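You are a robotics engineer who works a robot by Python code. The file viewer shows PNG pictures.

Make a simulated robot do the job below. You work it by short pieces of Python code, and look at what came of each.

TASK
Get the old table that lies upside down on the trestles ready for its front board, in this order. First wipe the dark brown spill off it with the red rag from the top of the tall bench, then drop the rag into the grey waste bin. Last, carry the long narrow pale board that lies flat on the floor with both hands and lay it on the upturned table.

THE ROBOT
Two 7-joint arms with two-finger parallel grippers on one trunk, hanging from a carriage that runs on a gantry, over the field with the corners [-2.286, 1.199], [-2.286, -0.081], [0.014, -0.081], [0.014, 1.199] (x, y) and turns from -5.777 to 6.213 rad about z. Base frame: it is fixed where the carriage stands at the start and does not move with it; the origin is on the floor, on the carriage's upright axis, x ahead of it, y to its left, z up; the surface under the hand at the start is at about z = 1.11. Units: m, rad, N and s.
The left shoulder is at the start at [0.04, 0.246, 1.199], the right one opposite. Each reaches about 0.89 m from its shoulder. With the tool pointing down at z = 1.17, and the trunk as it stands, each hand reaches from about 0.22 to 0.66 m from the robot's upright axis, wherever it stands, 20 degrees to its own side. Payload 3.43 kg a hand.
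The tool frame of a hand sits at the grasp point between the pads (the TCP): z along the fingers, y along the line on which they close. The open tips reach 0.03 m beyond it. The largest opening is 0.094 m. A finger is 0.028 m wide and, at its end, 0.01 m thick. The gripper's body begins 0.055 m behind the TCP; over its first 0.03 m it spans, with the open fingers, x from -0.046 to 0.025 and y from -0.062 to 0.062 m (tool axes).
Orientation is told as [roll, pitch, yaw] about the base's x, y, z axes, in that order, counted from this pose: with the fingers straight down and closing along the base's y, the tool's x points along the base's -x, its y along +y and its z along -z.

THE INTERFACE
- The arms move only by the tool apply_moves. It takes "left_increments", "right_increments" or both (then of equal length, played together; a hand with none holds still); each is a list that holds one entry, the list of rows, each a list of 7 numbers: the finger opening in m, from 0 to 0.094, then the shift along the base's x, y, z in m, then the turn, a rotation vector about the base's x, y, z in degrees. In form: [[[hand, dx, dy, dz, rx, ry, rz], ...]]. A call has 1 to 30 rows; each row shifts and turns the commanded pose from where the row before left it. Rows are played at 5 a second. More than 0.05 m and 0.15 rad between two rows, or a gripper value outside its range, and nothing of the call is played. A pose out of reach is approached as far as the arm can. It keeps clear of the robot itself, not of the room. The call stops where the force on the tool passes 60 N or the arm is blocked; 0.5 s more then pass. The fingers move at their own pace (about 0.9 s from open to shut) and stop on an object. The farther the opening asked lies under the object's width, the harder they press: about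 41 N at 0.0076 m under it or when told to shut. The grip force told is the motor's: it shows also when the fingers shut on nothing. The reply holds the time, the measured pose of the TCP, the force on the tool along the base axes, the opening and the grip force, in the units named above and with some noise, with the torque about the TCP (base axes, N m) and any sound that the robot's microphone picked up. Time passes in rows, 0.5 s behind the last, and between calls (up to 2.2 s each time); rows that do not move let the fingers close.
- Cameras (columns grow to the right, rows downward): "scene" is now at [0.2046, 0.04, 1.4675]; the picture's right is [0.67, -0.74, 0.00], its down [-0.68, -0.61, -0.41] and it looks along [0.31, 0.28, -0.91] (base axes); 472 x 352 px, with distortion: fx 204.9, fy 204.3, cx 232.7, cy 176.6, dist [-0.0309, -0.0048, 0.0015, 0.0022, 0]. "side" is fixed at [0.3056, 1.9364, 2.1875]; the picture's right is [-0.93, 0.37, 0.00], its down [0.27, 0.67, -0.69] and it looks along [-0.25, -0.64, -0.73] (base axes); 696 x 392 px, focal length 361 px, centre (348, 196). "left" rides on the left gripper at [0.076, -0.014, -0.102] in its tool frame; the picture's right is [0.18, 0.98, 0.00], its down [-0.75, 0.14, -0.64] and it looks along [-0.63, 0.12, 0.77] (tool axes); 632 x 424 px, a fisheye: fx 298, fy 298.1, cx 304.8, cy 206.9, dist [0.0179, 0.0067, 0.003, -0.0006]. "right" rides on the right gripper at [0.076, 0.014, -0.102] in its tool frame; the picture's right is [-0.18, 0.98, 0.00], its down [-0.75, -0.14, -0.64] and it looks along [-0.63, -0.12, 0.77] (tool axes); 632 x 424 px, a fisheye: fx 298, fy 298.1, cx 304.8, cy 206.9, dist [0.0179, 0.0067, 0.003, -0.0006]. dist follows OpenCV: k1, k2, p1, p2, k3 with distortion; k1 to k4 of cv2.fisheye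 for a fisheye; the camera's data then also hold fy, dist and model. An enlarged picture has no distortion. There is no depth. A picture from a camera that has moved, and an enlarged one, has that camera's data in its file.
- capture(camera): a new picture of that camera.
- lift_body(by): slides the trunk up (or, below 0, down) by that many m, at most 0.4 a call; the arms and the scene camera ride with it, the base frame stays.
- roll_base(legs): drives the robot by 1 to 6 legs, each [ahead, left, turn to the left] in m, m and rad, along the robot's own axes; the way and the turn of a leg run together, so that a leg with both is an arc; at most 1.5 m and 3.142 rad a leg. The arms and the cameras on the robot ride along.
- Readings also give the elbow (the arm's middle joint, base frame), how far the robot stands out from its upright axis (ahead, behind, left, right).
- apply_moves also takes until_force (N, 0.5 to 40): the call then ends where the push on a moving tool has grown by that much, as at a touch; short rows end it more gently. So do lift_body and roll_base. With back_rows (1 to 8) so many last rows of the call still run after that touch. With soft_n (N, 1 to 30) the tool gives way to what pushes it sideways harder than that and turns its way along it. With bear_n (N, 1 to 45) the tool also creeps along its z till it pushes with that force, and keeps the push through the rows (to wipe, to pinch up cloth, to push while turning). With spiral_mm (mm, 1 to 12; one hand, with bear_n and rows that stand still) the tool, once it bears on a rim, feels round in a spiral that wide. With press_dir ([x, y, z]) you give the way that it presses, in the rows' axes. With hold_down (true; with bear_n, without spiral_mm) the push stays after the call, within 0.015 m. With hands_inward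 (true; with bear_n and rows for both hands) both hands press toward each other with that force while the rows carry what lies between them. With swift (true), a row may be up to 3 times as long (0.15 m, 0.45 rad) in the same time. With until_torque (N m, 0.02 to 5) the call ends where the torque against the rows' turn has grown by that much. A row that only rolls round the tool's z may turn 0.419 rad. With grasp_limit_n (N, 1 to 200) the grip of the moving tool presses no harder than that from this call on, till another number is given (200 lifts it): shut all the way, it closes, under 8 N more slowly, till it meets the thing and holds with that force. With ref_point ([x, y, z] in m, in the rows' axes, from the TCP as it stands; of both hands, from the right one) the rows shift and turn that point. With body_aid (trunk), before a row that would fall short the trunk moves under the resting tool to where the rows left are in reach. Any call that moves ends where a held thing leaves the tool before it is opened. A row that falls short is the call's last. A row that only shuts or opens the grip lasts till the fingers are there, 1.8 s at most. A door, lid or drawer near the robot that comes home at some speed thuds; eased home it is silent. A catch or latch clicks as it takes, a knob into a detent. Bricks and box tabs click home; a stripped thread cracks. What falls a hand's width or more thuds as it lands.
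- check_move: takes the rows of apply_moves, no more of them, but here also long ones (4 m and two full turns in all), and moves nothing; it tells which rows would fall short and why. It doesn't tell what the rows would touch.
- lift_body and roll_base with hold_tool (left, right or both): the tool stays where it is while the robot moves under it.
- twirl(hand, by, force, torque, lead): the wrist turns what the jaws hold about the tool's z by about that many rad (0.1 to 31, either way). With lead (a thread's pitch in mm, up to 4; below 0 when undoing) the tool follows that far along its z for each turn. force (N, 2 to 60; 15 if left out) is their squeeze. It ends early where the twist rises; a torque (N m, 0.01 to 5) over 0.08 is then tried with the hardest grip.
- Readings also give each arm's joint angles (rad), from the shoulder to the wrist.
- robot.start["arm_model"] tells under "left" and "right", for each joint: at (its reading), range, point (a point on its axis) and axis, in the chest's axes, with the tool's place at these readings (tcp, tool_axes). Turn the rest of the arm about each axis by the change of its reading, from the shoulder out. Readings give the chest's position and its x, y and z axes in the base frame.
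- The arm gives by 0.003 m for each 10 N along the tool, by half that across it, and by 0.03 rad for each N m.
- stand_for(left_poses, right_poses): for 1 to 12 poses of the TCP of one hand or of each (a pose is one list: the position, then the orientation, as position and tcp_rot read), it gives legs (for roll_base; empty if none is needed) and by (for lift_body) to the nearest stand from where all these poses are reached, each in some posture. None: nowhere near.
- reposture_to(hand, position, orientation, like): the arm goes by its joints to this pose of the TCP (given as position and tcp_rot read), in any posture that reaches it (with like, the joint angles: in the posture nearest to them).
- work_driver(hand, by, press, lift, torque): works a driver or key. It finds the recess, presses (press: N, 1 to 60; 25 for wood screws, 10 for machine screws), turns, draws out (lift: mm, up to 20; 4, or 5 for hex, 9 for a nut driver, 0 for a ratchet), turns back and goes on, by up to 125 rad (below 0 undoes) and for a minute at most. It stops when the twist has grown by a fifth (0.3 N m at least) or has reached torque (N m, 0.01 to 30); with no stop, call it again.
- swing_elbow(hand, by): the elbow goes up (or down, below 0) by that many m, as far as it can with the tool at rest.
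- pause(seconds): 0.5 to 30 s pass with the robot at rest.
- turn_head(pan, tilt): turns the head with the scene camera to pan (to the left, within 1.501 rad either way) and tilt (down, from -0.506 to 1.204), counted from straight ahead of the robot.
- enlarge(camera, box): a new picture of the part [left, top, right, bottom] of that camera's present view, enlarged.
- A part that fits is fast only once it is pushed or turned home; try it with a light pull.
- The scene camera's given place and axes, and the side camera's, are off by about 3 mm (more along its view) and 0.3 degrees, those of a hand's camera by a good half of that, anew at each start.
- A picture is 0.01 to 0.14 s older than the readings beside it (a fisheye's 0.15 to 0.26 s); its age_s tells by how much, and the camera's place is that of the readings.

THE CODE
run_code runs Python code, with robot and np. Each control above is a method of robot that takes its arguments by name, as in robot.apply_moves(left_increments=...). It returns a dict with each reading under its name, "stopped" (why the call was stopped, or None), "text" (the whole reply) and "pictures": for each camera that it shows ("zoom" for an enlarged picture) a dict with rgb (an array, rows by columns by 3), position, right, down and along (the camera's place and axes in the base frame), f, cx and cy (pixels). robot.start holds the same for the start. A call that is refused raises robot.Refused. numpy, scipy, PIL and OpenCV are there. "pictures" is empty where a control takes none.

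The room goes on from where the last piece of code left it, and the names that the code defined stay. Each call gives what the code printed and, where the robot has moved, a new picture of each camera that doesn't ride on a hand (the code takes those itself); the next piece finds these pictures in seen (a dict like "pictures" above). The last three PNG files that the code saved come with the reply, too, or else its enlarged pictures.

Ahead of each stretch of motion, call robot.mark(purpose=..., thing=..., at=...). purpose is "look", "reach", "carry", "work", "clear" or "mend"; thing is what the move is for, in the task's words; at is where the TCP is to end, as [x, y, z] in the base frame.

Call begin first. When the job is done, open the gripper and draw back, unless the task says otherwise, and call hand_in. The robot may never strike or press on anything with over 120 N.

Request:
begin()

```text
The code runs in /workdir/runs/start0.
clock: 0.0
left_position: [0.4492, 0.3804, 1.3901]
left_tcp_rot: [0.001, -0.001, 0.0]
left_ft_force: [0.3, -0.9, 0.3]
left_ft_torque: [-0.01, -0.01, -0.02]
left_finger_gap: 0.0939
left_grip_force: 0.0
left_joint angles: [2.683, -0.201, 2.517, 1.166, -1.302, 2.002, 1.347]
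left_elbow: [0.2108, 0.1976, 1.491]
right_position: [0.3884, -0.0594, 1.3805]
right_tcp_rot: [-0.001, 0.001, 0.001]
right_ft_force: [0.4, -0.1, 0.2]
right_ft_torque: [0.0, 0.03, -0.01]
right_finger_gap: 0.0939
right_grip_force: 0.0
right_joint angles: [2.704, 0.188, -2.34, 1.328, 1.461, 2.011, -0.976]
right_elbow: [0.2072, -0.2865, 1.4963]
trunk travel left (down, up): [-0.592, 0.189]
robot x, y, heading: [-0.0007, -0.0017, 0.003]
stands out: [0.513, 0.094, 0.442, 0.369]
chest position: [-0.0008, 0.0007, 1.1998]
chest axes: [[1.0, 0.0, 0.0], [0.0, 1.0, 0.0], [0.0, 0.0, 1.0]]
head pan, tilt: [0.731, 1.145]
at 0 s; pictures: scene, side
```

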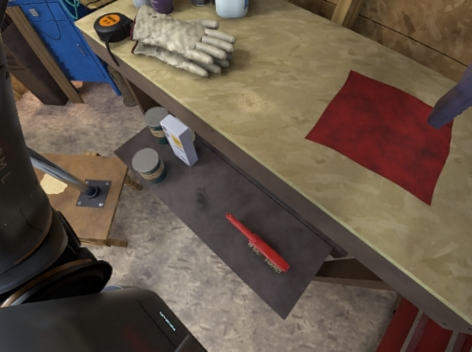

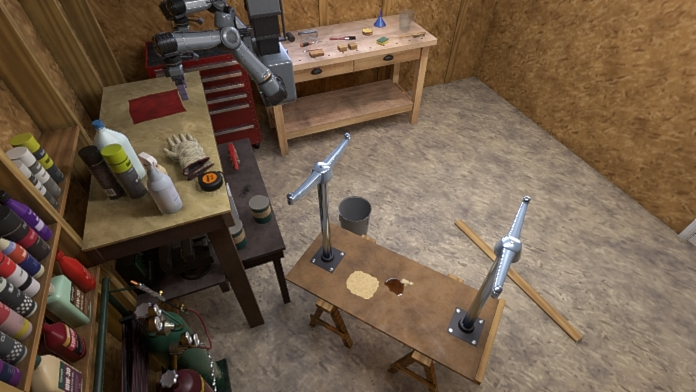

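```python
print(robot.start.keys())
for k,v in robot.start.items():
    if k not in('pictures','text'): print(k,v)
for c,p in robot.start['pictures'].items():
    print(c,{k:v for k,v in p.items() if k!='rgb'})
from PIL import Image
r=robot.enlarge(camera='side',box=[270,180,530,392])
print({k:v for k,v in r['pictures']['zoom'].items() if k!='rgb'}, r['pictures']['zoom']['rgb'].shape)
z_table=r['pictures']['zoom']
r=robot.enlarge(camera='side',box=[430,190,610,370]); z_board=r['pictures']['zoom']
r=robot.enlarge(camera='side',box=[80,0,320,180]); z_rag=r['pictures']['zoom']
```

```text
dict_keys(['stopped', 'text', 'clock', 'left_position', 'left_tcp_rot', 'left_ft_force', 'left_ft_torque', 'left_finger_gap', 'left_grip_force', 'left_joint angles', 'left_elbow', 'right_position', 'right_tcp_rot', 'right_ft_force', 'right_ft_torque', 'right_finger_gap', 'right_grip_force', 'right_joint angles', 'right_elbow', 'trunk travel left (down, up)', 'robot x, y, heading', 'stands out', 'chest position', 'chest axes', 'head pan, tilt', 'pictures', 'arm_model'])
stopped None
clock 0.0
left_position [0.4492, 0.3804, 1.3901]
left_tcp_rot [0.001, -0.001, 0.0]
left_ft_force [0.3, -0.9, 0.3]
left_ft_torque [-0.01, -0.01, -0.02]
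left_finger_gap 0.0939
left_grip_force 0.0
left_joint angles [2.683, -0.201, 2.517, 1.166, -1.302, 2.002, 1.347]
left_elbow [0.2108, 0.1976, 1.491]
right_position [0.3884, -0.0594, 1.3805]
right_tcp_rot [-0.001, 0.001, 0.001]
right_ft_force [0.4, -0.1, 0.2]
right_ft_torque [0.0, 0.03, -0.01]
right_finger_gap 0.0939
right_grip_force 0.0
right_joint angles [2.704, 0.188, -2.34, 1.328, 1.461, 2.011, -0.976]
right_elbow [0.2072, -0.2865, 1.4963]
trunk travel left (down, up) [-0.592, 0.189]
robot x, y, heading [-0.0007, -0.0017, 0.003]
stands out [0.513, 0.094, 0.442, 0.369]
chest position [-0.0008, 0.0007, 1.1998]
chest axes [[1.0, 0.0, 0.0], [0.0, 1.0, 0.0], [0.0, 0.0, 1.0]]
head pan, tilt [0.731, 1.145]
arm_model {'left': {'at': [2.68327, -0.20001, 2.51659, 1.16658, -1.30167, 2.00242, 1.34687], 'range': [[-1.15192, 2.96706], [-0.40143, 2.56563], [-2.56563, 2.56563], [0.03491, 2.51327], [-1.46608, 1.46608], [-2.00713, 2.00713], [-3.00197, 3.00197]], 'point': [[0.04, 0.1732, 0.0], [0.04, 0.2462, 0.0], [0.0841, 0.226, 0.0894], [0.2113, 0.1968, 0.2898], [0.4651, 0.3112, 0.3498], [0.4493, 0.3804, 0.3825], [0.4493, 0.3804, 0.3275]], 'axis': [[0.0, -1.0, 0.0], [-0.8968, 0.0, 0.4425], [-0.4337, 0.1987, -0.8789], [-0.4535, 0.7948, 0.4034], [-0.0925, 0.4082, -0.9082], [-0.9751, -0.2217, -0.0003], [-0.0003, -0.0003, 1.0]], 'slides': [False, False, False, False, False, False, False], 'tcp': [0.4494, 0.3804, 0.1925], 'tool_axes': [[-1.0, 0.0003, -0.0003], [0.0003, 1.0, 0.0003], [0.0003, 0.0003, -1.0]]}, 'right': {'at': [2.70282, 0.18815, -2.34014, 1.3275, 1.45997, 2.00992, -0.97564], 'range': [[-1.15192, 2.96706], [-0.40143, 2.56563], [-2.56563, 2.56563], [0.03491, 2.51327], [-1.46608, 1.46608], [-2.00713, 2.00713], [-3.00197, 3.00197]], 'point': [[0.04, -0.1732, 0.0], [0.04, -0.2462,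 0.0], [0.0824, -0.2652, 0.0904], [0.2029, -0.2875, 0.2959], [0.4275, -0.1174, 0.3371], [0.3879, -0.0588, 0.3703], [0.3878, -0.0588, 0.3153]], 'axis': [[0.0, -1.0, 0.0], [0.9053, 0.0, -0.4248], [0.4173, -0.1871, 0.8893], [-0.595, 0.6834, 0.423], [0.2395, -0.3516, 0.905], [-0.8282, -0.5604, 0.0015], [-0.0014, -0.0006, -1.0]], 'slides': [False, False, False, False, False, False, False], 'tcp': [0.3876, -0.0589, 0.1803], 'tool_axes': [[-1.0, 0.0004, 0.0014], [0.0004, 1.0, -0.0006], [-0.0014, -0.0006, -1.0]]}}
scene {'position': array([0.2046, 0.04  , 1.4675]), 'right': array([ 0.6675, -0.7446,  0.    ]), 'down': array([-0.6783, -0.608 , -0.4125]), 'along': array([ 0.3072,  0.2753, -0.911 ]), 'f': 204.9, 'cx': 232.7, 'cy': 176.6, 'fy': 204.3, 'dist': array([-0.0309, -0.0048,  0.0015,  0.0022,  0.    ]), 'model': 'radial', 'age_s': 0.034}
right {'position': array([ 0.3113, -0.0442,  1.4837]), 'right': array([ 1.847e-01,  9.828e-01, -7.000e-04]), 'down': array([ 0.7534, -0.1411,  0.6422]), 'along': array([ 0.631 , -0.1191, -0.7666]), 'f': 298.0, 'cx': 304.8, 'cy': 206.9, 'fy': 298.1, 'dist': array([ 0.0179,  0.0067,  0.003 , -0.0006]), 'model': 'fisheye', 'age_s': 0.234}
left {'position': array([0.3727, 0.364 , 1.4946]), 'right': array([-0.1837,  0.983 , -0.    ]), 'down': array([0.753 , 0.1407, 0.6429]), 'along': array([ 0.632 ,  0.1181, -0.766 ]), 'f': 298.0, 'cx': 304.8, 'cy': 206.9, 'fy': 298.1, 'dist': array([ 0.0179,  0.0067,  0.003 , -0.0006]), 'model': 'fisheye', 'age_s': 0.214}
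side {'position': array([0.3056, 1.9364, 2.1875]), 'right': array([-0.93  ,  0.3677,  0.    ]), 'down': array([ 0.2666,  0.6744, -0.6885]), 'along': array([-0.2532, -0.6403, -0.7252]), 'f': 361.1, 'cx': 348.0, 'cy': 196.0, 'age_s': 0.045}
{'position': array([0.3056, 1.9364, 2.1875]), 'right': array([-0.93  ,  0.3677,  0.    ]), 'down': array([ 0.2666,  0.6744, -0.6885]), 'along': array([-0.2532, -0.6403, -0.7252]), 'f': 667.8, 'cx': 251.8, 'cy': 29.6, 'age_s': 0.045} (392, 696, 3)
at 0 s; pictures: 002_zoom.png, 003_zoom.png, 004_zoom.png
```

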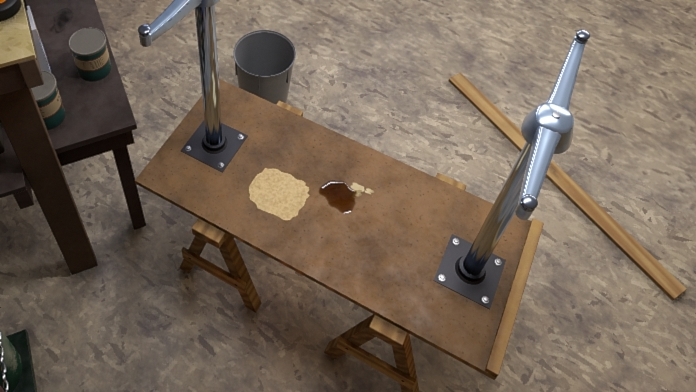

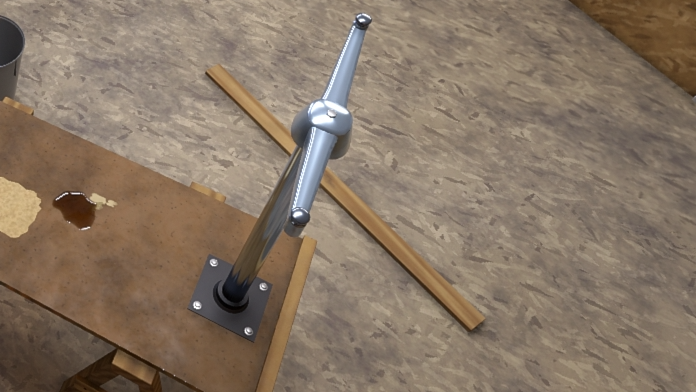

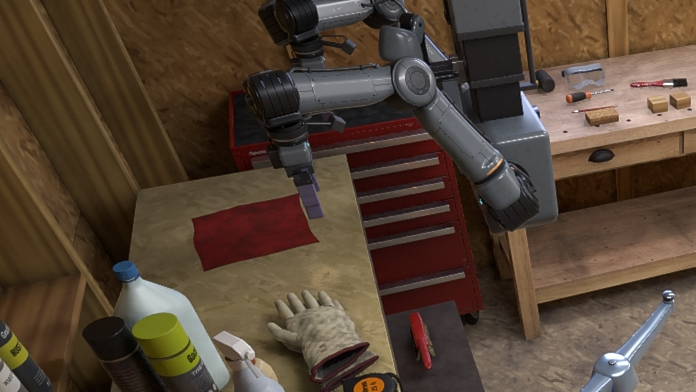

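```python
import cv2
np.set_printoptions(precision=4,suppress=True)
def ray(p,u,v):
    K=np.array([[p['f'],0,p['cx']],[0,p.get('fy',p['f']),p['cy']],[0,0,1.]])
    pt=np.array([[[u,v]]],float)
    if p.get('model')=='fisheye':
        x,y=cv2.fisheye.undistortPoints(pt,K,np.array(p['dist'],float))[0,0]
    elif p.get('dist') is not None:
        x,y=cv2.undistortPoints(pt,K,np.array(p['dist'],float))[0,0]
    else:
        x,y=(u-p['cx'])/p['f'],(v-p['cy'])/p['f']
    d=np.array(p['right'])*x+np.array(p['down'])*y+np.array(p['along'])
    return np.array(p['position'],float),d/np.linalg.norm(d)
def onz(p,u,v,z):
    o,d=ray(p,u,v); return o+d*(z-o[2])/d[2]
def tri(*obs):
    A=np.zeros((3,3));b=np.zeros(3);R=[]
    for p,u,v in obs:
        o,d=ray(p,u,v);M=np.eye(3)-np.outer(d,d);A+=M;b+=M@o;R.append((o,M))
    X=np.linalg.solve(A,b)
    return X,[round(float(np.linalg.norm(M@(X-o))),4) for o,M in R]
def proj(p,X):
    d=np.array(X,float)-p['position']
    c=np.array([d@p['right'],d@p['down'],d@p['along']])
    K=np.array([[p['f'],0,p['cx']],[0,p.get('fy',p['f']),p['cy']],[0,0,1.]])
    if p.get('model')=='fisheye':
        return cv2.fisheye.projectPoints(c.reshape(1,1,3),np.zeros(3),np.zeros(3),K,np.array(p['dist'],float))[0].ravel()
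    D=np.array(p['dist'],float) if p.get('dist') is not None else np.zeros(5)
    return cv2.projectPoints(c.reshape(1,1,3),np.zeros(3),np.zeros(3),K,D)[0].ravel()
def save(p,name,s=1):
    im=Image.fromarray(p['rgb'])
    if s!=1: im=im.resize((int(im.width*s),int(im.height*s)),Image.LANCZOS)
    im.save(name)
def cap(c): return robot.capture(camera=c)['pictures'][c]
def zoom(c,box): return robot.enlarge(camera=c,box=box)['pictures']['zoom']
P0=robot.start['pictures']
save(P0['left'],'l.png',1.5);save(P0['right'],'r.png',1.5);save(P0['scene'],'s.png',2)
```

```text
at 0 s; pictures: l.png, r.png, s.png
```

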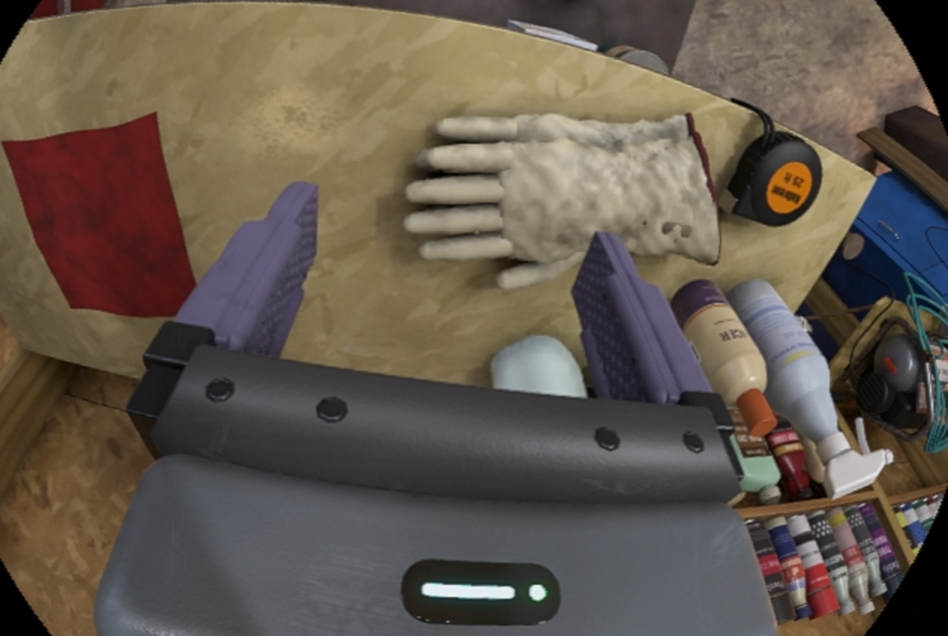

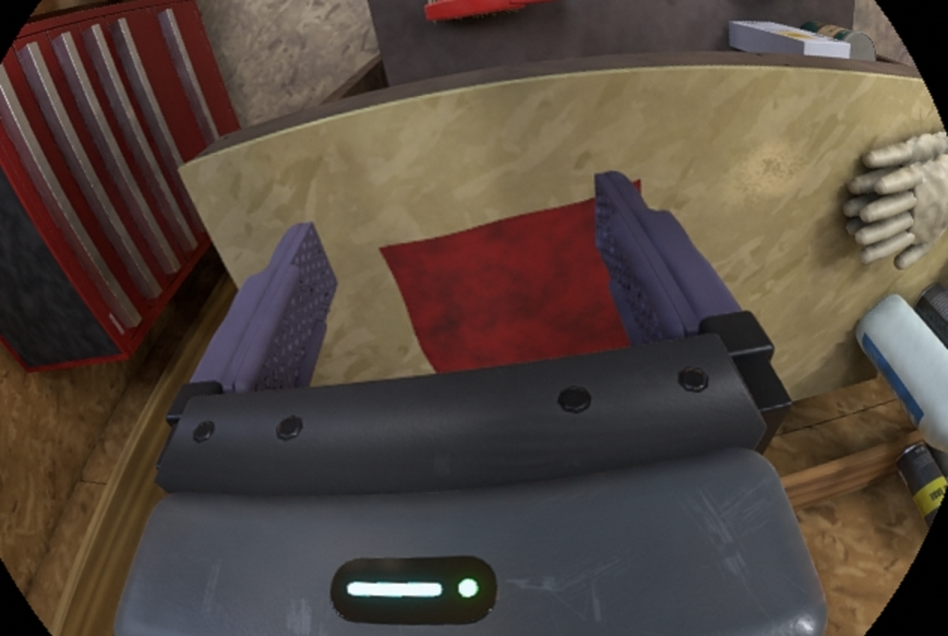

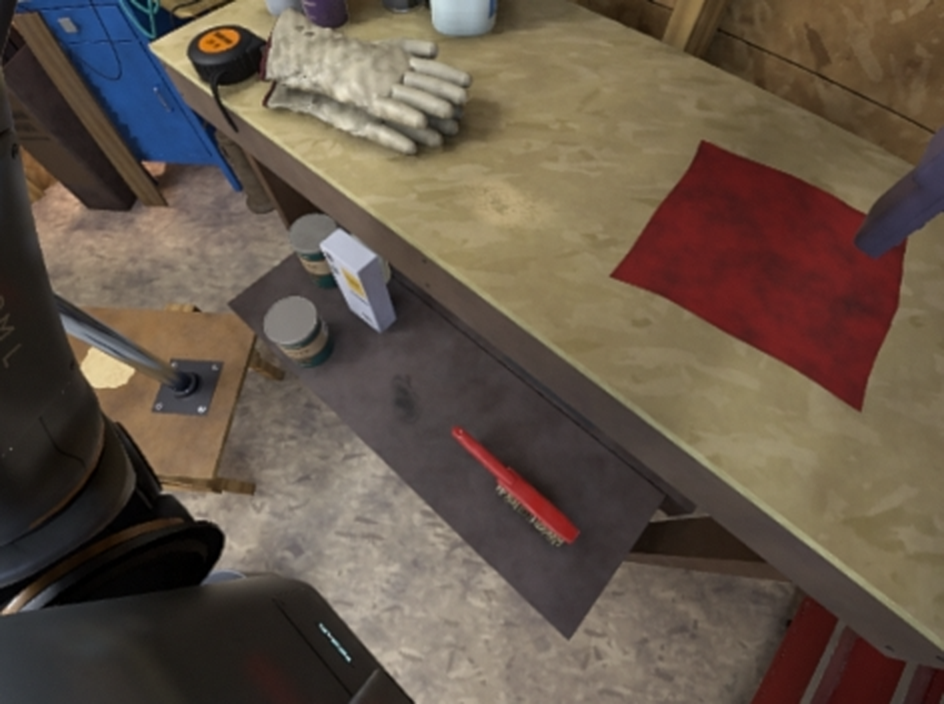

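```python
S,L,R,SD=P0['scene'],P0['left'],P0['right'],P0['side']
print('rag A',tri((S,611/2,275/2),(L,157/1.5,112/1.5),(R,641/1.5,180/1.5),(z_rag,319,241)))
print('rag B',tri((S,861/2,410/2),(L,2/1.5,142/1.5),(R,380/1.5,247/1.5)))
print('rag C',tri((S,702/2,140/2),(z_rag,203,271)))
print('rag D',tri((L,72/1.5,308/1.5),(z_rag,191,219)))
for n,(u,v) in dict(A=(611,275),B=(861,410),C=(702,140)).items(): print(n,onz(S,u/2,v/2,1.11))
# table
print('tab corner near bench +y',tri((S,256/2,330/2),(z_table,137,181)))
print('tab corner near bench -y',tri((S,215/2,479/2),(z_table,224,80)))
zs=zoom('scene',[10,130,150,260])
zt2=zoom('side',[330,255,430,315])
zt3=zoom('side',[280,190,400,290])
```

```text
rag A (array([0.4948, 0.0949, 1.1121]), [0.0013, 0.0022, 0.0018, 0.0006])
rag B (array([ 0.5291, -0.1641,  1.1076]), [0.0005, 0.0027, 0.0028])
rag C (array([0.7554, 0.1235, 1.1105]), [0.0013, 0.0013])
rag D (array([ 0.7879, -0.1312,  1.1107]), [0.0006, 0.0006])
A [0.4951 0.0946 1.11  ]
B [ 0.5271 -0.1633  1.11  ]
C [0.7539 0.1238 1.11  ]
tab corner near bench +y (array([0.2231, 0.8449, 0.4401]), [0.0173, 0.0173])
tab corner near bench -y (array([-0.1211,  0.5817,  0.4435]), [0.0092, 0.0092])
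at 0 s; pictures: 005_zoom.png, 006_zoom.png, 007_zoom.png
```

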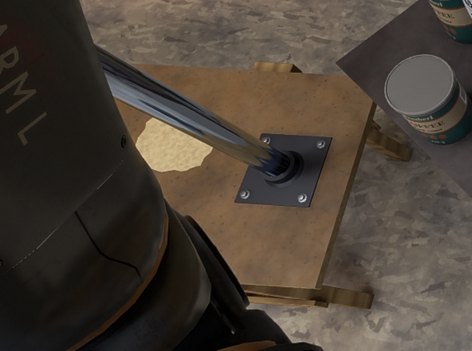

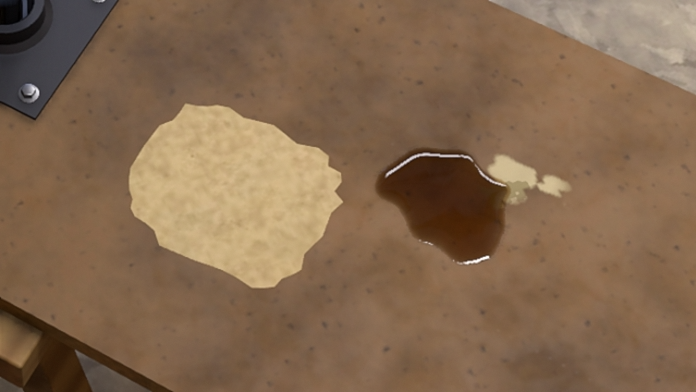

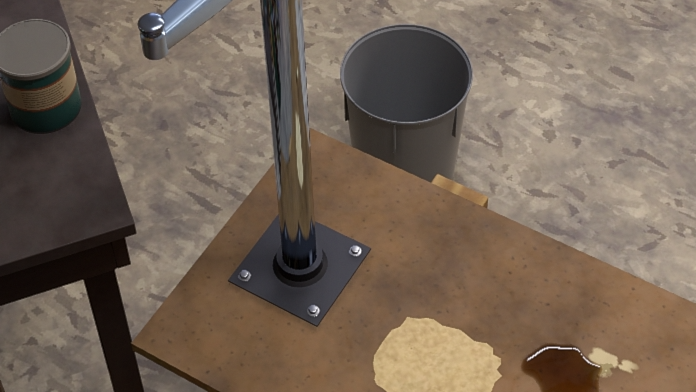

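```python
for a,b in [((332,138),(229,281)),((262,133),(318,325)),((235,203),(371,248)),((321,144),(244,274)),((266,140),(313,310)),((244,194),(355,250)),((316,288),(311,129))]:
    print(tri((zs,*a),(zt3,*b)))
zt4=zoom('side',[420,280,540,392])
zt5=zoom('side',[275,120,375,220])
```

```text
(array([0.0891, 0.8099, 0.4668]), [0.0022, 0.0022])
(array([-0.0031,  0.9265,  0.4703]), [0.0012, 0.0012])
(array([-0.1201,  0.8324,  0.4684]), [0.0025, 0.0025])
(array([0.0666, 0.8105, 0.4731]), [0.002, 0.002])
(array([-0.0048,  0.9031,  0.4735]), [0.0018, 0.0018])
(array([-0.0962,  0.831 ,  0.4744]), [0.0028, 0.0028])
(array([-0.1135,  0.5806,  0.455 ]), [0.0012, 0.0012])
at 0 s; pictures: 008_zoom.png, 009_zoom.png
```

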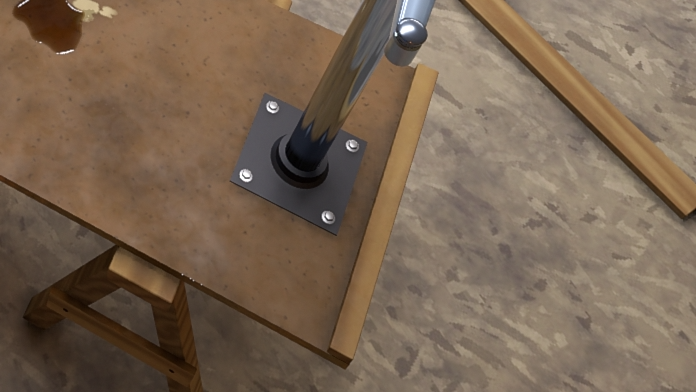

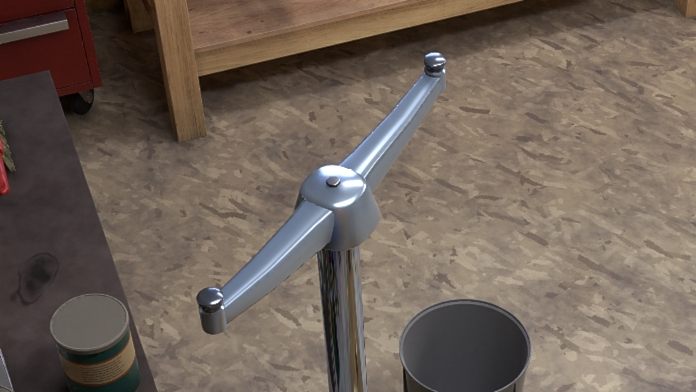

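```python
zt=0.462
c1=onz(zt3,132,344,zt);c2=onz(zt3,311,129,zt);c3=onz(zt4,348,364,zt);c4=onz(zt4,438,73,zt+0.02)
print('corners',c1,c2,c3,c4, np.linalg.norm(c1-c2),np.linalg.norm(c1-c3))
leg1=(onz(zt3,229,281,.468)+onz(zt3,371,248,.468))/2
leg2=(onz(zt4,231,181,.468)+onz(zt4,367,141,.468))/2
print('legs',leg1,leg2)
def near_vert(p,u,v,xy):
    o,d=ray(p,u,v);t=((np.array(xy)[:2]-o[:2])@d[:2])/(d[:2]@d[:2]);return o+t*d
h1=near_vert(zt5,333,181,leg1);h2=near_vert(z_board,331,112,leg2)
print(h1,h2)
print('feet1',onz(zt5,209,296,h1[2]+.01),onz(zt5,435,59,h1[2]+.01))
print('feet2',onz(z_board,300,215,h2[2]+.01),onz(z_board,363,19,h2[2]+.01))
print('spill',[onz(zt2,*q,zt) for q in [(376,185),(420,149),(470,150),(507,190),(500,250),(465,266),(420,243),(445,200)]])
print('patch',[onz(zt2,*q,zt) for q in [(129,185),(190,104),(342,200),(265,289),(235,195)]])
print('board',[onz(z_board,*q,0.02) for q in [(206,71),(219,64),(486,317),(473,328)]])
for h in (0.2,0.25,0.3,0.35):
    a,b=onz(zt3,341,75,h),onz(zt3,473,75,h);print('bin',h,(a+b)/2,np.linalg.norm(a-b))
zb1=zoom('side',[445,210,505,250]); zb2=zoom('side',[540,305,600,345])
```

```text
corners [0.2462 0.8556 0.462 ] [-0.113   0.5858  0.462 ] [-0.4179  1.6899  0.462 ] [-0.7672  1.413   0.482 ] 0.4493007165279582 1.0663030330919983
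legs [-0.0131  0.8218  0.468 ] [-0.5104  1.4463  0.468 ]
[-0.0121  0.8215  1.1573] [-0.509   1.4441  1.1583]
feet1 [0.1605 0.9494 1.1673] [-0.1904  0.6718  1.1673]
feet2 [-0.3396  1.581   1.1683] [-0.6878  1.3041  1.1683]
spill [array([-0.2405,  1.0844,  0.462 ]), array([-0.2889,  1.0675,  0.462 ]), array([-0.3271,  1.0836,  0.462 ]), array([-0.3383,  1.128 ,  0.462 ]), array([-0.3078,  1.1739,  0.462 ]), array([-0.2753,  1.1762,  0.462 ]), array([-0.2508,  1.1448,  0.462 ]), array([-0.2869,  1.1175,  0.462 ])]
patch [array([-0.0521,  1.0099,  0.462 ]), array([-0.1278,  0.9575,  0.462 ]), array([-0.2087,  1.0866,  0.462 ]), array([-0.1186,  1.1357,  0.462 ]), array([-0.1293,  1.0503,  0.462 ])]
board [array([-1.1153,  0.5901,  0.02  ]), array([-1.1765,  0.5796,  0.02  ]), array([-1.3482,  1.6301,  0.02  ]), array([-1.2909,  1.6403,  0.02  ])]
bin 0.2 [-0.3875  0.3241  0.2   ] 0.2470179559042545
bin 0.25 [-0.3701  0.3647  0.25  ] 0.2408036677054054
bin 0.3 [-0.3526  0.4053  0.3   ] 0.23458937950655614
bin 0.35 [-0.3352  0.4458  0.35  ] 0.22837509130770692
at 0 s; pictures: 010_zoom.png, 011_zoom.png
```

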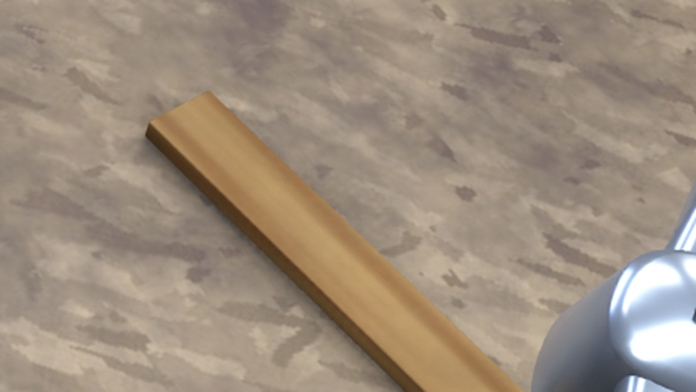

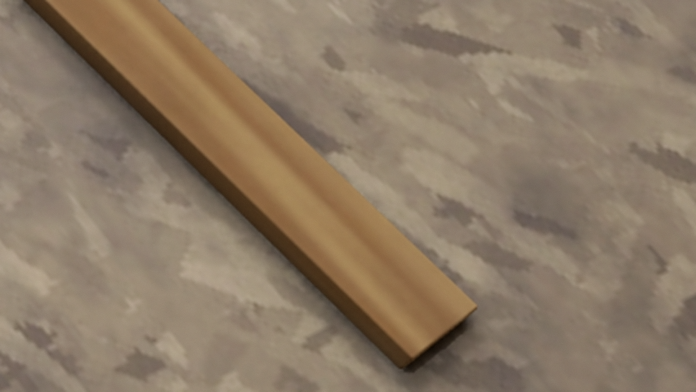

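```python
bc=[onz(zb1,150,121,.02),onz(zb1,209,91,.02),onz(zb2,477,307,.02),onz(zb2,411,359,.02)]
print(bc,np.linalg.norm(bc[0]-bc[1]),np.linalg.norm(bc[2]-bc[3]),np.linalg.norm(bc[0]-bc[3]))
print(near_vert(zb1,150,121,onz(zb1,146,135,0)),near_vert(zb2,411,359,onz(zb2,404,371,0)))
p=np.array(robot.start['right_position'])
for tgt in ([0.64,-0.02,1.135],[0.62,-0.02,1.135]):
    d=np.array(tgt)-p
    r=robot.check_move(right_increments=[[[0.08,d[0],d[1],d[2]+0.06,0,0,0],[0.08,0,0,-0.06,0,0,0],[0,-0.05,0,0.25,0,0,0]]])
    print(r)
```

```text
[array([-1.1165,  0.5881,  0.02  ]), array([-1.1773,  0.579 ,  0.02  ]), array([-1.3433,  1.6333,  0.02  ]), array([-1.2807,  1.6429,  0.02  ])] 0.06148303102153264 0.0633215733024552 1.0675542831016822
[-1.1183  0.5863  0.0172] [-1.2852  1.6421  0.0138]
{'stopped': None, 'text': 'right hand would fall short: row 1, 2, 3 (row 1: joint 5, 6 at its end (1 is at the shoulder); short by 0.312 m and 0.0 rad; the last pose is in reach with the trunk moved by 0.15 m; with body_aid the robot looks for a place from which the rows are in reach)', 'right hand would fall short': 'row 1, 2, 3 (row 1: joint 5, 6 at its end (1 is at the shoulder); short by 0.312 m and 0.0 rad; the last pose is in reach with the trunk moved by 0.15 m; with body_aid the robot looks for a place from which the rows are in reach)', 'pictures': {}}
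{'stopped': None, 'text': 'right hand would fall short: row 1, 2, 3 (row 1: joint 5, 6 at its end (1 is at the shoulder); short by 0.298 m and 0.0 rad; the last pose is in reach with the trunk moved by 0.1 m; with body_aid the robot looks for a place from which the rows are in reach)', 'right hand would fall short': 'row 1, 2, 3 (row 1: joint 5, 6 at its end (1 is at the shoulder); short by 0.298 m and 0.0 rad; the last pose is in reach with the trunk moved by 0.1 m; with body_aid the robot looks for a place from which the rows are in reach)', 'pictures': {}}
at 0 s; pictures: scene, side
```

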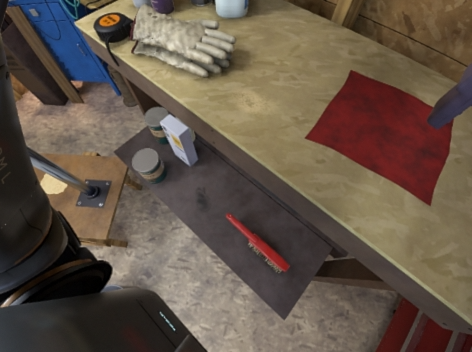

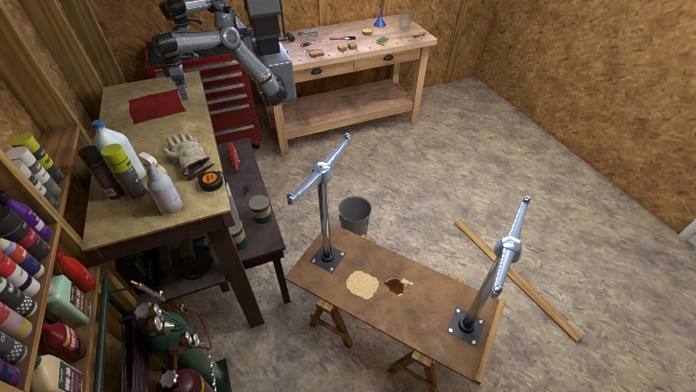

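```python
from scipy.spatial.transform import Rotation as Rot
from scipy.optimize import least_squares
AM=robot.start['arm_model']
R0=np.array([[-1,0,0],[0,1,0],[0,0,-1.]])
def rotm(ax,a):
    ax=np.array(ax,float);ax/=np.linalg.norm(ax);K=np.array([[0,-ax[2],ax[1]],[ax[2],0,-ax[0]],[-ax[1],ax[0],0]])
    return np.eye(3)+np.sin(a)*K+(1-np.cos(a))*K@K
def fk(h,q):
    m=AM[h];Rm=np.eye(3);t=np.zeros(3);pts=[]
    for i in range(7):
        p=np.array(m['point'][i]);pts.append(Rm@p+t)
        Ri=rotm(m['axis'][i],q[i]-m['at'][i])
        t=Rm@(p-Ri@p)+t;Rm=Rm@Ri
    return Rm@np.array(m['tcp'])+t,Rm@np.array(m['tool_axes']).T,np.array(pts)
def rpy(r,p,y): return Rot.from_euler('xyz',[r,p,y]).as_matrix()@R0
def ik(h,pos,Rt,q0,w=0.0):
    lo,hi=np.array(AM[h]['range']).T
    def f(q):
        p,Rm,_=fk(h,q)
        return np.r_[p-pos,0.3*Rot.from_matrix(Rm@Rt.T).as_rotvec(),1e-3*(q-q0)]
    s=least_squares(f,np.clip(q0,lo+1e-4,hi-1e-4),bounds=(lo,hi),max_nfev=60)
    return s.x,np.linalg.norm(s.fun[:6])
def margin(h,q):
    lo,hi=np.array(AM[h]['range']).T;return np.minimum(q-lo,hi-q)
for h in('left','right'):
    print(fk(h,np.zeros(7)))
print(robot.stand_for(right_poses=[[0.64,-0.02,1.135,0,0,0],[0.6,-0.02,1.35,0,0,0]])['text'])
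q0=np.array(robot.start['right_joint angles'])
for up in (0,0.1,0.185):
  for pitch in (0,-0.15):
    q=q0.copy();p0=fk('right',q)[0];p1=np.array([0.64,-0.02,1.137-1.2-up]);errs=[]
    for s in np.linspace(0.1,1,10):
        q,e=ik('right',p0+(p1-p0)*s,rpy(0,pitch*s,0),q);errs.append(round(e,3))
    print(up,pitch,q,errs,fk('right',q)[2][3])
```

```text
(array([ 0.04  ,  0.2461, -0.89  ]), array([[-1.    ,  0.0001, -0.0001],
       [ 0.0001,  1.    , -0.    ],
       [ 0.0001, -0.    , -1.    ]]), array([[ 0.04  ,  0.1732,  0.    ],
       [ 0.04  ,  0.2462,  0.    ],
       [ 0.04  ,  0.2462, -0.1017],
       [ 0.0713,  0.2462, -0.3388],
       [ 0.04  ,  0.2462, -0.6219],
       [ 0.04  ,  0.2461, -0.7   ],
       [ 0.04  ,  0.2461, -0.755 ]]))
(array([ 0.0401, -0.2463, -0.89  ]), array([[-1.    ,  0.0001,  0.    ],
       [ 0.0001,  1.    , -0.0002],
       [-0.    , -0.0002, -1.    ]]), array([[ 0.04  , -0.1732,  0.    ],
       [ 0.04  , -0.2462,  0.    ],
       [ 0.04  , -0.2462, -0.1016],
       [ 0.0713, -0.2462, -0.3388],
       [ 0.0401, -0.2462, -0.6219],
       [ 0.0401, -0.2463, -0.7   ],
       [ 0.0401, -0.2463, -0.755 ]]))
legs: [[0.0138, 0.075, 0.0], [0.0, 0.0, 0.262]]
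by: 0.1
0 0 [ 1.7921 -0.1833 -2.5656  0.1831  1.4534  2.0071 -1.3917] [np.float64(0.01), np.float64(0.018), np.float64(0.024), np.float64(0.028), np.float64(0.028), np.float64(0.027), np.float64(0.022), np.float64(0.017), np.float64(0.019), np.float64(0.03)] [ 0.3678 -0.1677  0.0469]
0 -0.15 [ 1.7448 -0.2159 -2.5656  0.0349  1.4661  2.0071 -1.4284] [np.float64(0.013), np.float64(0.024), np.float64(0.033), np.float64(0.04), np.float64(0.043), np.float64(0.044), np.float64(0.043), np.float64(0.042), np.float64(0.042), np.float64(0.045)] [ 0.3669 -0.157   0.0308]
0.1 0 [ 1.5846 -0.2056 -2.5656  0.0349  1.4661  2.0071 -1.4393] [np.float64(0.016), np.float64(0.03), np.float64(0.041), np.float64(0.048), np.float64(0.051), np.float64(0.05), np.float64(0.047), np.float64(0.043), np.float64(0.042), np.float64(0.051)] [ 0.3686 -0.1604 -0.0217]
0.1 -0.15 [ 1.6135 -0.2051 -2.5656  0.0349  1.4661  2.0071 -1.4472] [np.float64(0.019), np.float64(0.036), np.float64(0.05), np.float64(0.06), np.float64(0.066), np.float64(0.069), np.float64(0.069), np.float64(0.067), np.float64(0.066), np.float64(0.081)] [ 0.3691 -0.1605 -0.0122]
0.185 0 [ 1.4791 -0.1907 -2.5656  0.0349  1.4661  2.0071 -1.4608] [np.float64(0.022), np.float64(0.04), np.float64(0.054), np.float64(0.064), np.float64(0.068), np.float64(0.068), np.float64(0.065), np.float64(0.059), np.float64(0.063), np.float64(0.086)] [ 0.3657 -0.1653 -0.0563]
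0.185 -0.15 [ 1.5069 -0.1902 -2.5656  0.0349  1.4661  2.0071 -1.4689] [np.float64(0.025), np.float64(0.046), np.float64(0.063), np.float64(0.076), np.float64(0.083), np.float64(0.087), np.float64(0.085), np.float64(0.082), np.float64(0.095), np.float64(0.12)] [ 0.3672 -0.1654 -0.0472]
at 0 s; pictures: scene, side
```

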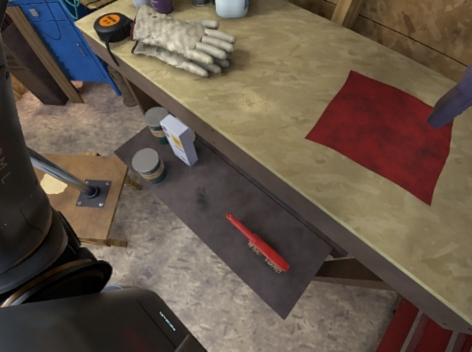

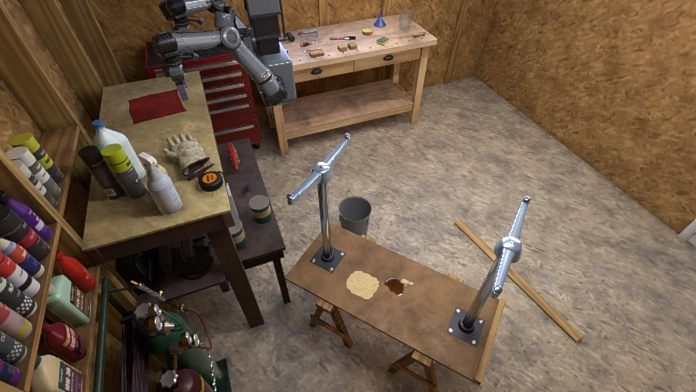

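```python
rng=np.random.default_rng(0)
def sols(h,pos,Rt,n=40):
    lo,hi=np.array(AM[h]['range']).T;out=[]
    for i in range(n):
        q,e=ik(h,np.array(pos),Rt,rng.uniform(lo,hi))
        if e<0.002: out.append(q)
    out.sort(key=lambda q:-margin(h,q).min());return out
def show(h,pos,Rt,k=8,n=40):
    s=sols(h,pos,Rt,n);print(h,pos,len(s))
    for q in s[:k]: print('   ',q.round(2),'m',margin(h,q).min().round(2),'elbow',fk(h,q)[2][3].round(2))
    return s
for up in (0.1,0.18):
    show('right',[0.635,-0.02,1.137-1.2-up],rpy(0,0,0))
    show('right',[0.60,-0.04,1.35-1.2-up],rpy(0,0,0))
show('right',[0.5,-0.1,0.49-1.1],rpy(0,0,0))
show('right',[0.35,-0.25,0.03-0.61],rpy(0,0,1.57))
show('right',[0.35,-0.25,0.03-0.61],rpy(0,0,-1.57))
```

```text
right [0.635, -0.02, -0.16299999999999995] 8
    [ 1.94 -0.27 -2.42  0.63 -1.27  0.96  2.47] m 0.13 elbow [ 0.35 -0.14  0.09]
    [ 1.97 -0.25 -2.44  0.7  -1.19  0.98  2.54] m 0.12 elbow [ 0.35 -0.14  0.1 ]
    [ 2.03 -0.24 -2.52  0.83 -0.99  1.02  2.72] m 0.05 elbow [ 0.34 -0.15  0.12]
    [ 1.82 -0.39 -2.54  0.33 -1.46  1.08  2.22] m 0.01 elbow [ 0.34 -0.1   0.05]
    [ 2.06 -0.23 -2.56  0.88 -0.88  1.04  2.82] m 0.0 elbow [ 0.34 -0.15  0.13]
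    [ 2.06 -0.23 -2.57  0.88 -0.87  1.04  2.82] m 0.0 elbow [ 0.34 -0.15  0.13]
    [ 1.52 -0.27  0.41  0.11 -1.47 -2.    1.7 ] m 0.0 elbow [ 0.37 -0.17  0.01]
    [ 1.57 -0.25  0.25  0.03 -1.45 -1.82  1.69] m 0.0 elbow [ 0.37 -0.17  0.03]
right [0.6, -0.04, 0.05000000000000013] 0
right [0.635, -0.02, -0.24299999999999994] 18
    [ 1.86 -0.21 -2.42  0.78 -1.05  0.83  2.66] m 0.14 elbow [ 0.36 -0.15  0.07]
    [ 1.28 -0.3   0.28  0.35 -1.43 -1.93  1.62] m 0.04 elbow [ 0.36 -0.16 -0.07]
    [ 1.68 -0.33 -2.23  0.31 -1.44  0.69  2.22] m 0.02 elbow [ 0.35 -0.11  0.01]
    [ 0.92 -0.3  -0.2   1.04 -0.05 -1.99  0.4 ] m 0.02 elbow [ 0.31 -0.14 -0.17]
    [ 0.93 -0.28 -0.28  1.03  0.16 -1.99  0.24] m 0.02 elbow [ 0.32 -0.15 -0.17]
    [ 1.66 -0.37  2.35  0.26  1.45  0.74 -1.47] m 0.02 elbow [ 0.36 -0.15  0.01]
    [ 0.93 -0.27 -0.31  1.03  0.24 -1.99  0.18] m 0.01 elbow [ 0.32 -0.15 -0.17]
    [ 1.65 -0.37 -2.32  0.23 -1.45  0.78  2.19] m 0.01 elbow [ 0.35 -0.1   0.  ]
right [0.6, -0.04, -0.02999999999999986] 5
    [ 2.25 -0.23 -2.48  0.8  -1.34  1.19  2.41] m 0.08 elbow [ 0.31 -0.15  0.18]
    [ 2.31 -0.2  -2.52  0.93 -1.13  1.21  2.61] m 0.05 elbow [ 0.3  -0.16  0.2 ]
    [ 2.32 -0.2  -2.53  0.95 -1.09  1.21  2.65] m 0.04 elbow [ 0.3  -0.16  0.2 ]
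    [ 2.35 -0.19 -2.57  1.01 -0.95  1.22  2.76] m 0.0 elbow [ 0.29 -0.17  0.21]
    [ 2.21 -0.26 -2.48  0.71 -1.47  1.19  2.29] m 0.0 elbow [ 0.31 -0.14  0.17]
right [0.5, -0.1, -0.6100000000000001] 17
    [ 0.6   0.11 -0.73  0.81 -0.98 -1.    1.49] m 0.49 elbow [ 0.25 -0.26 -0.27]
    [ 0.54  0.09 -0.61  0.85 -0.9  -1.1   1.35] m 0.49 elbow [ 0.24 -0.26 -0.28]
    [ 0.51  0.07 -0.55  0.87 -0.85 -1.15  1.27] m 0.47 elbow [ 0.23 -0.25 -0.28]
    [ 0.64  0.12 -0.8   0.79 -1.   -0.94  1.56] m 0.46 elbow [ 0.26 -0.26 -0.26]
    [ 0.47  0.05 -0.48  0.9  -0.77 -1.21  1.15] m 0.45 elbow [ 0.22 -0.25 -0.29]
    [ 0.66  0.13 -0.86  0.78 -1.02 -0.9   1.61] m 0.44 elbow [ 0.26 -0.27 -0.26]
    [ 0.94  0.15 -1.56  0.77 -1.04 -0.36  2.1 ] m 0.43 elbow [ 0.31 -0.26 -0.2 ]
    [ 0.72  0.14 -1.    0.77 -1.05 -0.78  1.72] m 0.41 elbow [ 0.28 -0.27 -0.24]
right [0.35, -0.25, -0.58] 15
    [ 0.96  0.8  -1.8   1.68 -0.92 -0.48  0.76] m 0.55 elbow [ 0.25 -0.47 -0.15]
    [ 0.83  0.82 -1.61  1.67 -0.99 -0.53  0.7 ] m 0.48 elbow [ 0.23 -0.47 -0.17]
    [ 0.72  0.82 -1.45  1.66 -1.04 -0.58  0.64] m 0.42 elbow [ 0.21 -0.47 -0.19]
    [-0.23  0.    0.06  1.74 -0.28 -1.51 -1.35] m 0.4 elbow [-0.01 -0.25 -0.34]
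    [-0.23  0.    0.06  1.74 -0.26 -1.51 -1.36] m 0.4 elbow [-0.01 -0.25 -0.34]
    [-0.22 -0.01 -0.07  1.73  0.45 -1.51 -1.96] m 0.39 elbow [-0.   -0.24 -0.34]
    [-0.16 -0.04 -0.12  1.68  0.9  -1.49 -2.36] m 0.36 elbow [ 0.02 -0.23 -0.34]
    [ 0.58  0.8  -1.25  1.64 -1.11 -0.65  0.57] m 0.36 elbow [ 0.19 -0.47 -0.21]
right [0.35, -0.25, -0.58] 28
    [ 0.89  0.81 -1.7   1.67 -0.96 -0.51 -2.42] m 0.51 elbow [ 0.24 -0.47 -0.16]
    [ 0.88  0.81 -1.68  1.67 -0.96 -0.51 -2.42] m 0.51 elbow [ 0.24 -0.47 -0.17]
    [ 0.86  0.82 -1.65  1.67 -0.97 -0.52 -2.44] m 0.49 elbow [ 0.23 -0.47 -0.17]
    [-0.15  0.05  0.14  1.67 -0.96 -1.49  2.4 ] m 0.45 elbow [ 0.02 -0.27 -0.34]
    [ 1.18  0.73 -2.13  1.7  -0.78 -0.38 -2.24] m 0.43 elbow [ 0.28 -0.45 -0.12]
    [-0.19  0.02  0.13  1.7  -0.74 -1.5   2.19] m 0.43 elbow [ 0.01 -0.26 -0.34]
    [ 0.72  0.82 -1.45  1.66 -1.04 -0.58 -2.5 ] m 0.42 elbow [ 0.21 -0.47 -0.19]
    [-0.23  0.    0.04  1.74 -0.15 -1.51  1.68] m 0.4 elbow [-0.01 -0.25 -0.34]
at 0 s; pictures: none, as the robot has not moved
```

```python
def Rz(a): return rotm([0,0,1],a)
def to_chest(X,Rt,st):  # st = x,y,heading,chest z
    M=Rz(st[2]);return M.T@(np.array(X)-[st[0],st[1],st[3]]),M.T@Rt
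st=(0.0,0.06,0.3,1.38)
for X in ([0.64,-0.02,1.19],[0.64,-0.02,1.137],[0.62,-0.02,1.33],[0.5,0.0,1.45]):
    show('right',*to_chest(X,rpy(0,0,0.12),st),k=4,n=30)
```

```text
right [ 0.5878 -0.2656 -0.19  ] 4
    [ 1.91  0.55 -1.95  1.29 -1.47  0.33  2.45] m 0.0 elbow [ 0.33 -0.4   0.09]
    [ 1.91  0.55 -1.95  1.29 -1.47  0.33  2.45] m 0.0 elbow [ 0.33 -0.4   0.09]
    [ 1.91  0.55 -1.95  1.29 -1.47  0.33  2.45] m 0.0 elbow [ 0.33 -0.4   0.09]
    [ 1.91  0.55 -1.95  1.29 -1.47  0.33  2.45] m 0.0 elbow [ 0.33 -0.4   0.09]
right [ 0.5878 -0.2656 -0.243 ] 9
    [ 2.12  0.38 -2.57  1.44 -0.86  0.6   2.77] m 0.0 elbow [ 0.33 -0.36  0.15]
    [ 1.75  0.57 -1.83  1.27 -1.47  0.19  2.44] m 0.0 elbow [ 0.34 -0.4   0.05]
    [ 2.01 -0.4   2.32  1.39  1.08  0.5  -2.35] m 0.0 elbow [ 0.34 -0.13  0.12]
    [ 1.75  0.57 -1.83  1.27 -1.47  0.19  2.44] m 0.0 elbow [ 0.34 -0.4   0.05]
right [ 0.5687 -0.2596 -0.05  ] 8
    [ 2.29 -0.38  2.22  1.29  1.47  0.72 -2.12] m 0.0 elbow [ 0.3  -0.14  0.2 ]
    [ 2.46  0.32 -2.57  1.4  -1.12  0.92  2.61] m 0.0 elbow [ 0.27 -0.34  0.24]
    [ 2.31  0.42 -2.26  1.29 -1.47  0.72  2.43] m 0.0 elbow [ 0.29 -0.36  0.2 ]
    [ 2.29 -0.38  2.22  1.29  1.47  0.72 -2.12] m 0.0 elbow [ 0.3  -0.14  0.2 ]
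right [ 0.4599 -0.2051  0.07  ] 7
    [ 2.72  0.36 -2.33  1.58 -1.47  1.03  2.59] m 0.0 elbow [ 0.19 -0.34  0.29]
    [ 2.72  0.36 -2.33  1.58 -1.47  1.03  2.59] m 0.0 elbow [ 0.19 -0.34  0.29]
    [ 2.82 -0.4   2.57  1.58  1.42  1.06 -2.05] m 0.0 elbow [ 0.17 -0.13  0.29]
    [ 2.72  0.36 -2.33  1.58 -1.47  1.03  2.59] m 0.0 elbow [ 0.19 -0.34  0.29]
at 0 s; pictures: none, as the robot has not moved
```

```python
def ikm(h,pos,Rt,q0):
    lo,hi=np.array(AM[h]['range']).T
    def f(q):
        p,Rm,_=fk(h,q);m=np.minimum(q-lo,hi-q)
        return np.r_[p-pos,0.3*Rot.from_matrix(Rm@Rt.T).as_rotvec(),2e-3*np.exp(-m/0.25),1e-5*(q-q0)]
    s=least_squares(f,np.clip(q0,lo+1e-3,hi-1e-3),bounds=(lo,hi),max_nfev=200,xtol=1e-12,ftol=1e-12,gtol=1e-14)
    return s.x,np.linalg.norm(s.fun[:6])
for st in [(0,0,0,1.38),(0.0,0.0,0.15,1.38),(0.0,0.06,0.3,1.38)]:
    print(st);q=np.array([1.9,0.2,-2.3,1.0,-1.1,0.7,2.6])
    for X in ([0.64,-0.02,1.19],[0.64,-0.02,1.137],[0.62,-0.02,1.33],[0.5,-0.05,1.45]):
        q,e=ikm('right',*to_chest(X,rpy(0,0,0.12),st),q)
        print('  ',X,q.round(2),round(e,4),margin('right',q).min().round(2),fk('right',q)[2][3].round(2))
```

```text
(0, 0, 0, 1.38)
   [0.64, -0.02, 1.19] [ 1.91 -0.26 -2.45  0.67 -1.17  0.95  2.43] 0.0001 0.12 [ 0.35 -0.14  0.09]
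   [0.64, -0.02, 1.137] [ 1.81 -0.25 -2.39  0.64 -1.16  0.83  2.42] 0.0001 0.16 [ 0.36 -0.14  0.05]
   [0.62, -0.02, 1.33] [ 2.2  -0.28 -2.57  0.76 -1.17  1.24  2.44] 0.0043 0.0 [ 0.31 -0.13  0.17]
   [0.5, -0.05, 1.45] [ 2.65 -0.06 -2.38  1.28 -1.2   1.26  2.56] 0.0 0.19 [ 0.22 -0.2   0.29]
(0.0, 0.0, 0.15, 1.38)
   [0.64, -0.02, 1.19] [ 1.98  0.06 -2.29  1.01 -1.2   0.71  2.53] 0.0 0.27 [ 0.36 -0.24  0.12]
   [0.64, -0.02, 1.137] [ 1.88  0.08 -2.24  1.   -1.17  0.6   2.54] 0.0 0.29 [ 0.37 -0.25  0.08]
   [0.62, -0.02, 1.33] [ 2.26 -0.03 -2.43  0.99 -1.26  1.03  2.47] 0.0001 0.13 [ 0.32 -0.22  0.2 ]
   [0.5, -0.05, 1.45] [ 2.7   0.12 -2.38  1.45 -1.26  1.16  2.62] 0.0 0.18 [ 0.21 -0.27  0.3 ]
(0.0, 0.06, 0.3, 1.38)
   [0.64, -0.02, 1.19] [ 2.09  0.48 -2.28  1.37 -1.22  0.53  2.57] 0.0 0.25 [ 0.32 -0.38  0.14]
   [0.64, -0.02, 1.137] [ 1.97  0.5  -2.23  1.36 -1.18  0.43  2.58] 0.0 0.28 [ 0.33 -0.39  0.1 ]
   [0.62, -0.02, 1.33] [ 2.39  0.37 -2.41  1.34 -1.31  0.83  2.5 ] 0.0 0.15 [ 0.28 -0.35  0.22]
   [0.5, -0.05, 1.45] [ 2.83  0.41 -2.48  1.66 -1.39  1.06  2.55] 0.0001 0.07 [ 0.16 -0.36  0.3 ]
at 0 s; pictures: none, as the robot has not moved
```

```python
st=(0,0,0.18,1.38)
qg,e=ikm('right',*to_chest([0.638,-0.02,1.20],rpy(0,0,0.12),st),np.array([1.9,0.2,-2.3,1.0,-1.1,0.7,2.6]))
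q0=np.array(robot.start['right_joint angles'])
path=[Rz(.18)@fk('right',q0+(qg-q0)*s)[0]+[0,0,1.38] for s in np.linspace(0,1,11)]
print(np.array(path).round(3))
assert min(p[2] for p in path)>1.18
def brief(r):
    global last
    last=r
    print(r['text'])
robot.mark(purpose='reach',thing='red rag',at=[0.638,-0.02,1.14])
r=robot.lift_body(by=0.18);print(r['stopped'])
r=robot.roll_base(legs=[[0,0,0.18]]);print(r['stopped'])
r=robot.reposture_to(hand='right',position=[0.638,-0.02,1.20],orientation=[0,0,0.12],like=[float(x) for x in qg]);brief(r)
pr=cap('right');save(pr,'r.png',1.5)
```

```text
[[ 0.392  0.011  1.561]
 [ 0.392  0.038  1.544]
 [ 0.404  0.07   1.529]
 [ 0.429  0.102  1.509]
 [ 0.465  0.128  1.482]
 [ 0.509  0.143  1.446]
 [ 0.554  0.143  1.4  ]
 [ 0.595  0.125  1.348]
 [ 0.625  0.09   1.293]
 [ 0.64   0.04   1.241]
 [ 0.638 -0.02   1.2  ]]
None
None
clock: 8.6
left_position: [0.3734, 0.4553, 1.5721]
left_tcp_rot: [-0.001, -0.001, 0.178]
left_ft_force: [0.1, 0.2, -0.2]
left_ft_torque: [0.03, 0.0, 0.01]
left_finger_gap: 0.0939
left_grip_force: 0.0
left_joint angles: [2.683, -0.201, 2.515, 1.168, -1.304, 2.004, 1.344]
left_elbow: [0.1735, 0.234, 1.6696]
right_position: [0.6384, -0.0205, 1.2002]
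right_tcp_rot: [-0.001, 0.0, 0.122]
right_ft_force: [-0.7, -0.2, 0.4]
right_ft_torque: [0.02, 0.02, 0.0]
right_finger_gap: 0.0939
right_grip_force: 0.0
right_joint angles: [2.023, 0.115, -2.285, 1.079, -1.197, 0.696, 2.566]
right_elbow: [0.3938, -0.1933, 1.5097]
trunk travel left (down, up): [-0.772, 0.009]
robot x, y, heading: [0.0005, -0.0013, 0.179]
stands out: [0.678, 0.094, 0.442, 0.345]
chest position: [-0.0006, -0.0006, 1.3793]
chest axes: [[0.9837, 0.1797, 0.0], [-0.1797, 0.9837, 0.0], [0.0, 0.0, 1.0]]
head pan, tilt: [0.731, 1.145]
at 9 s; pictures: scene, side, r.png
```

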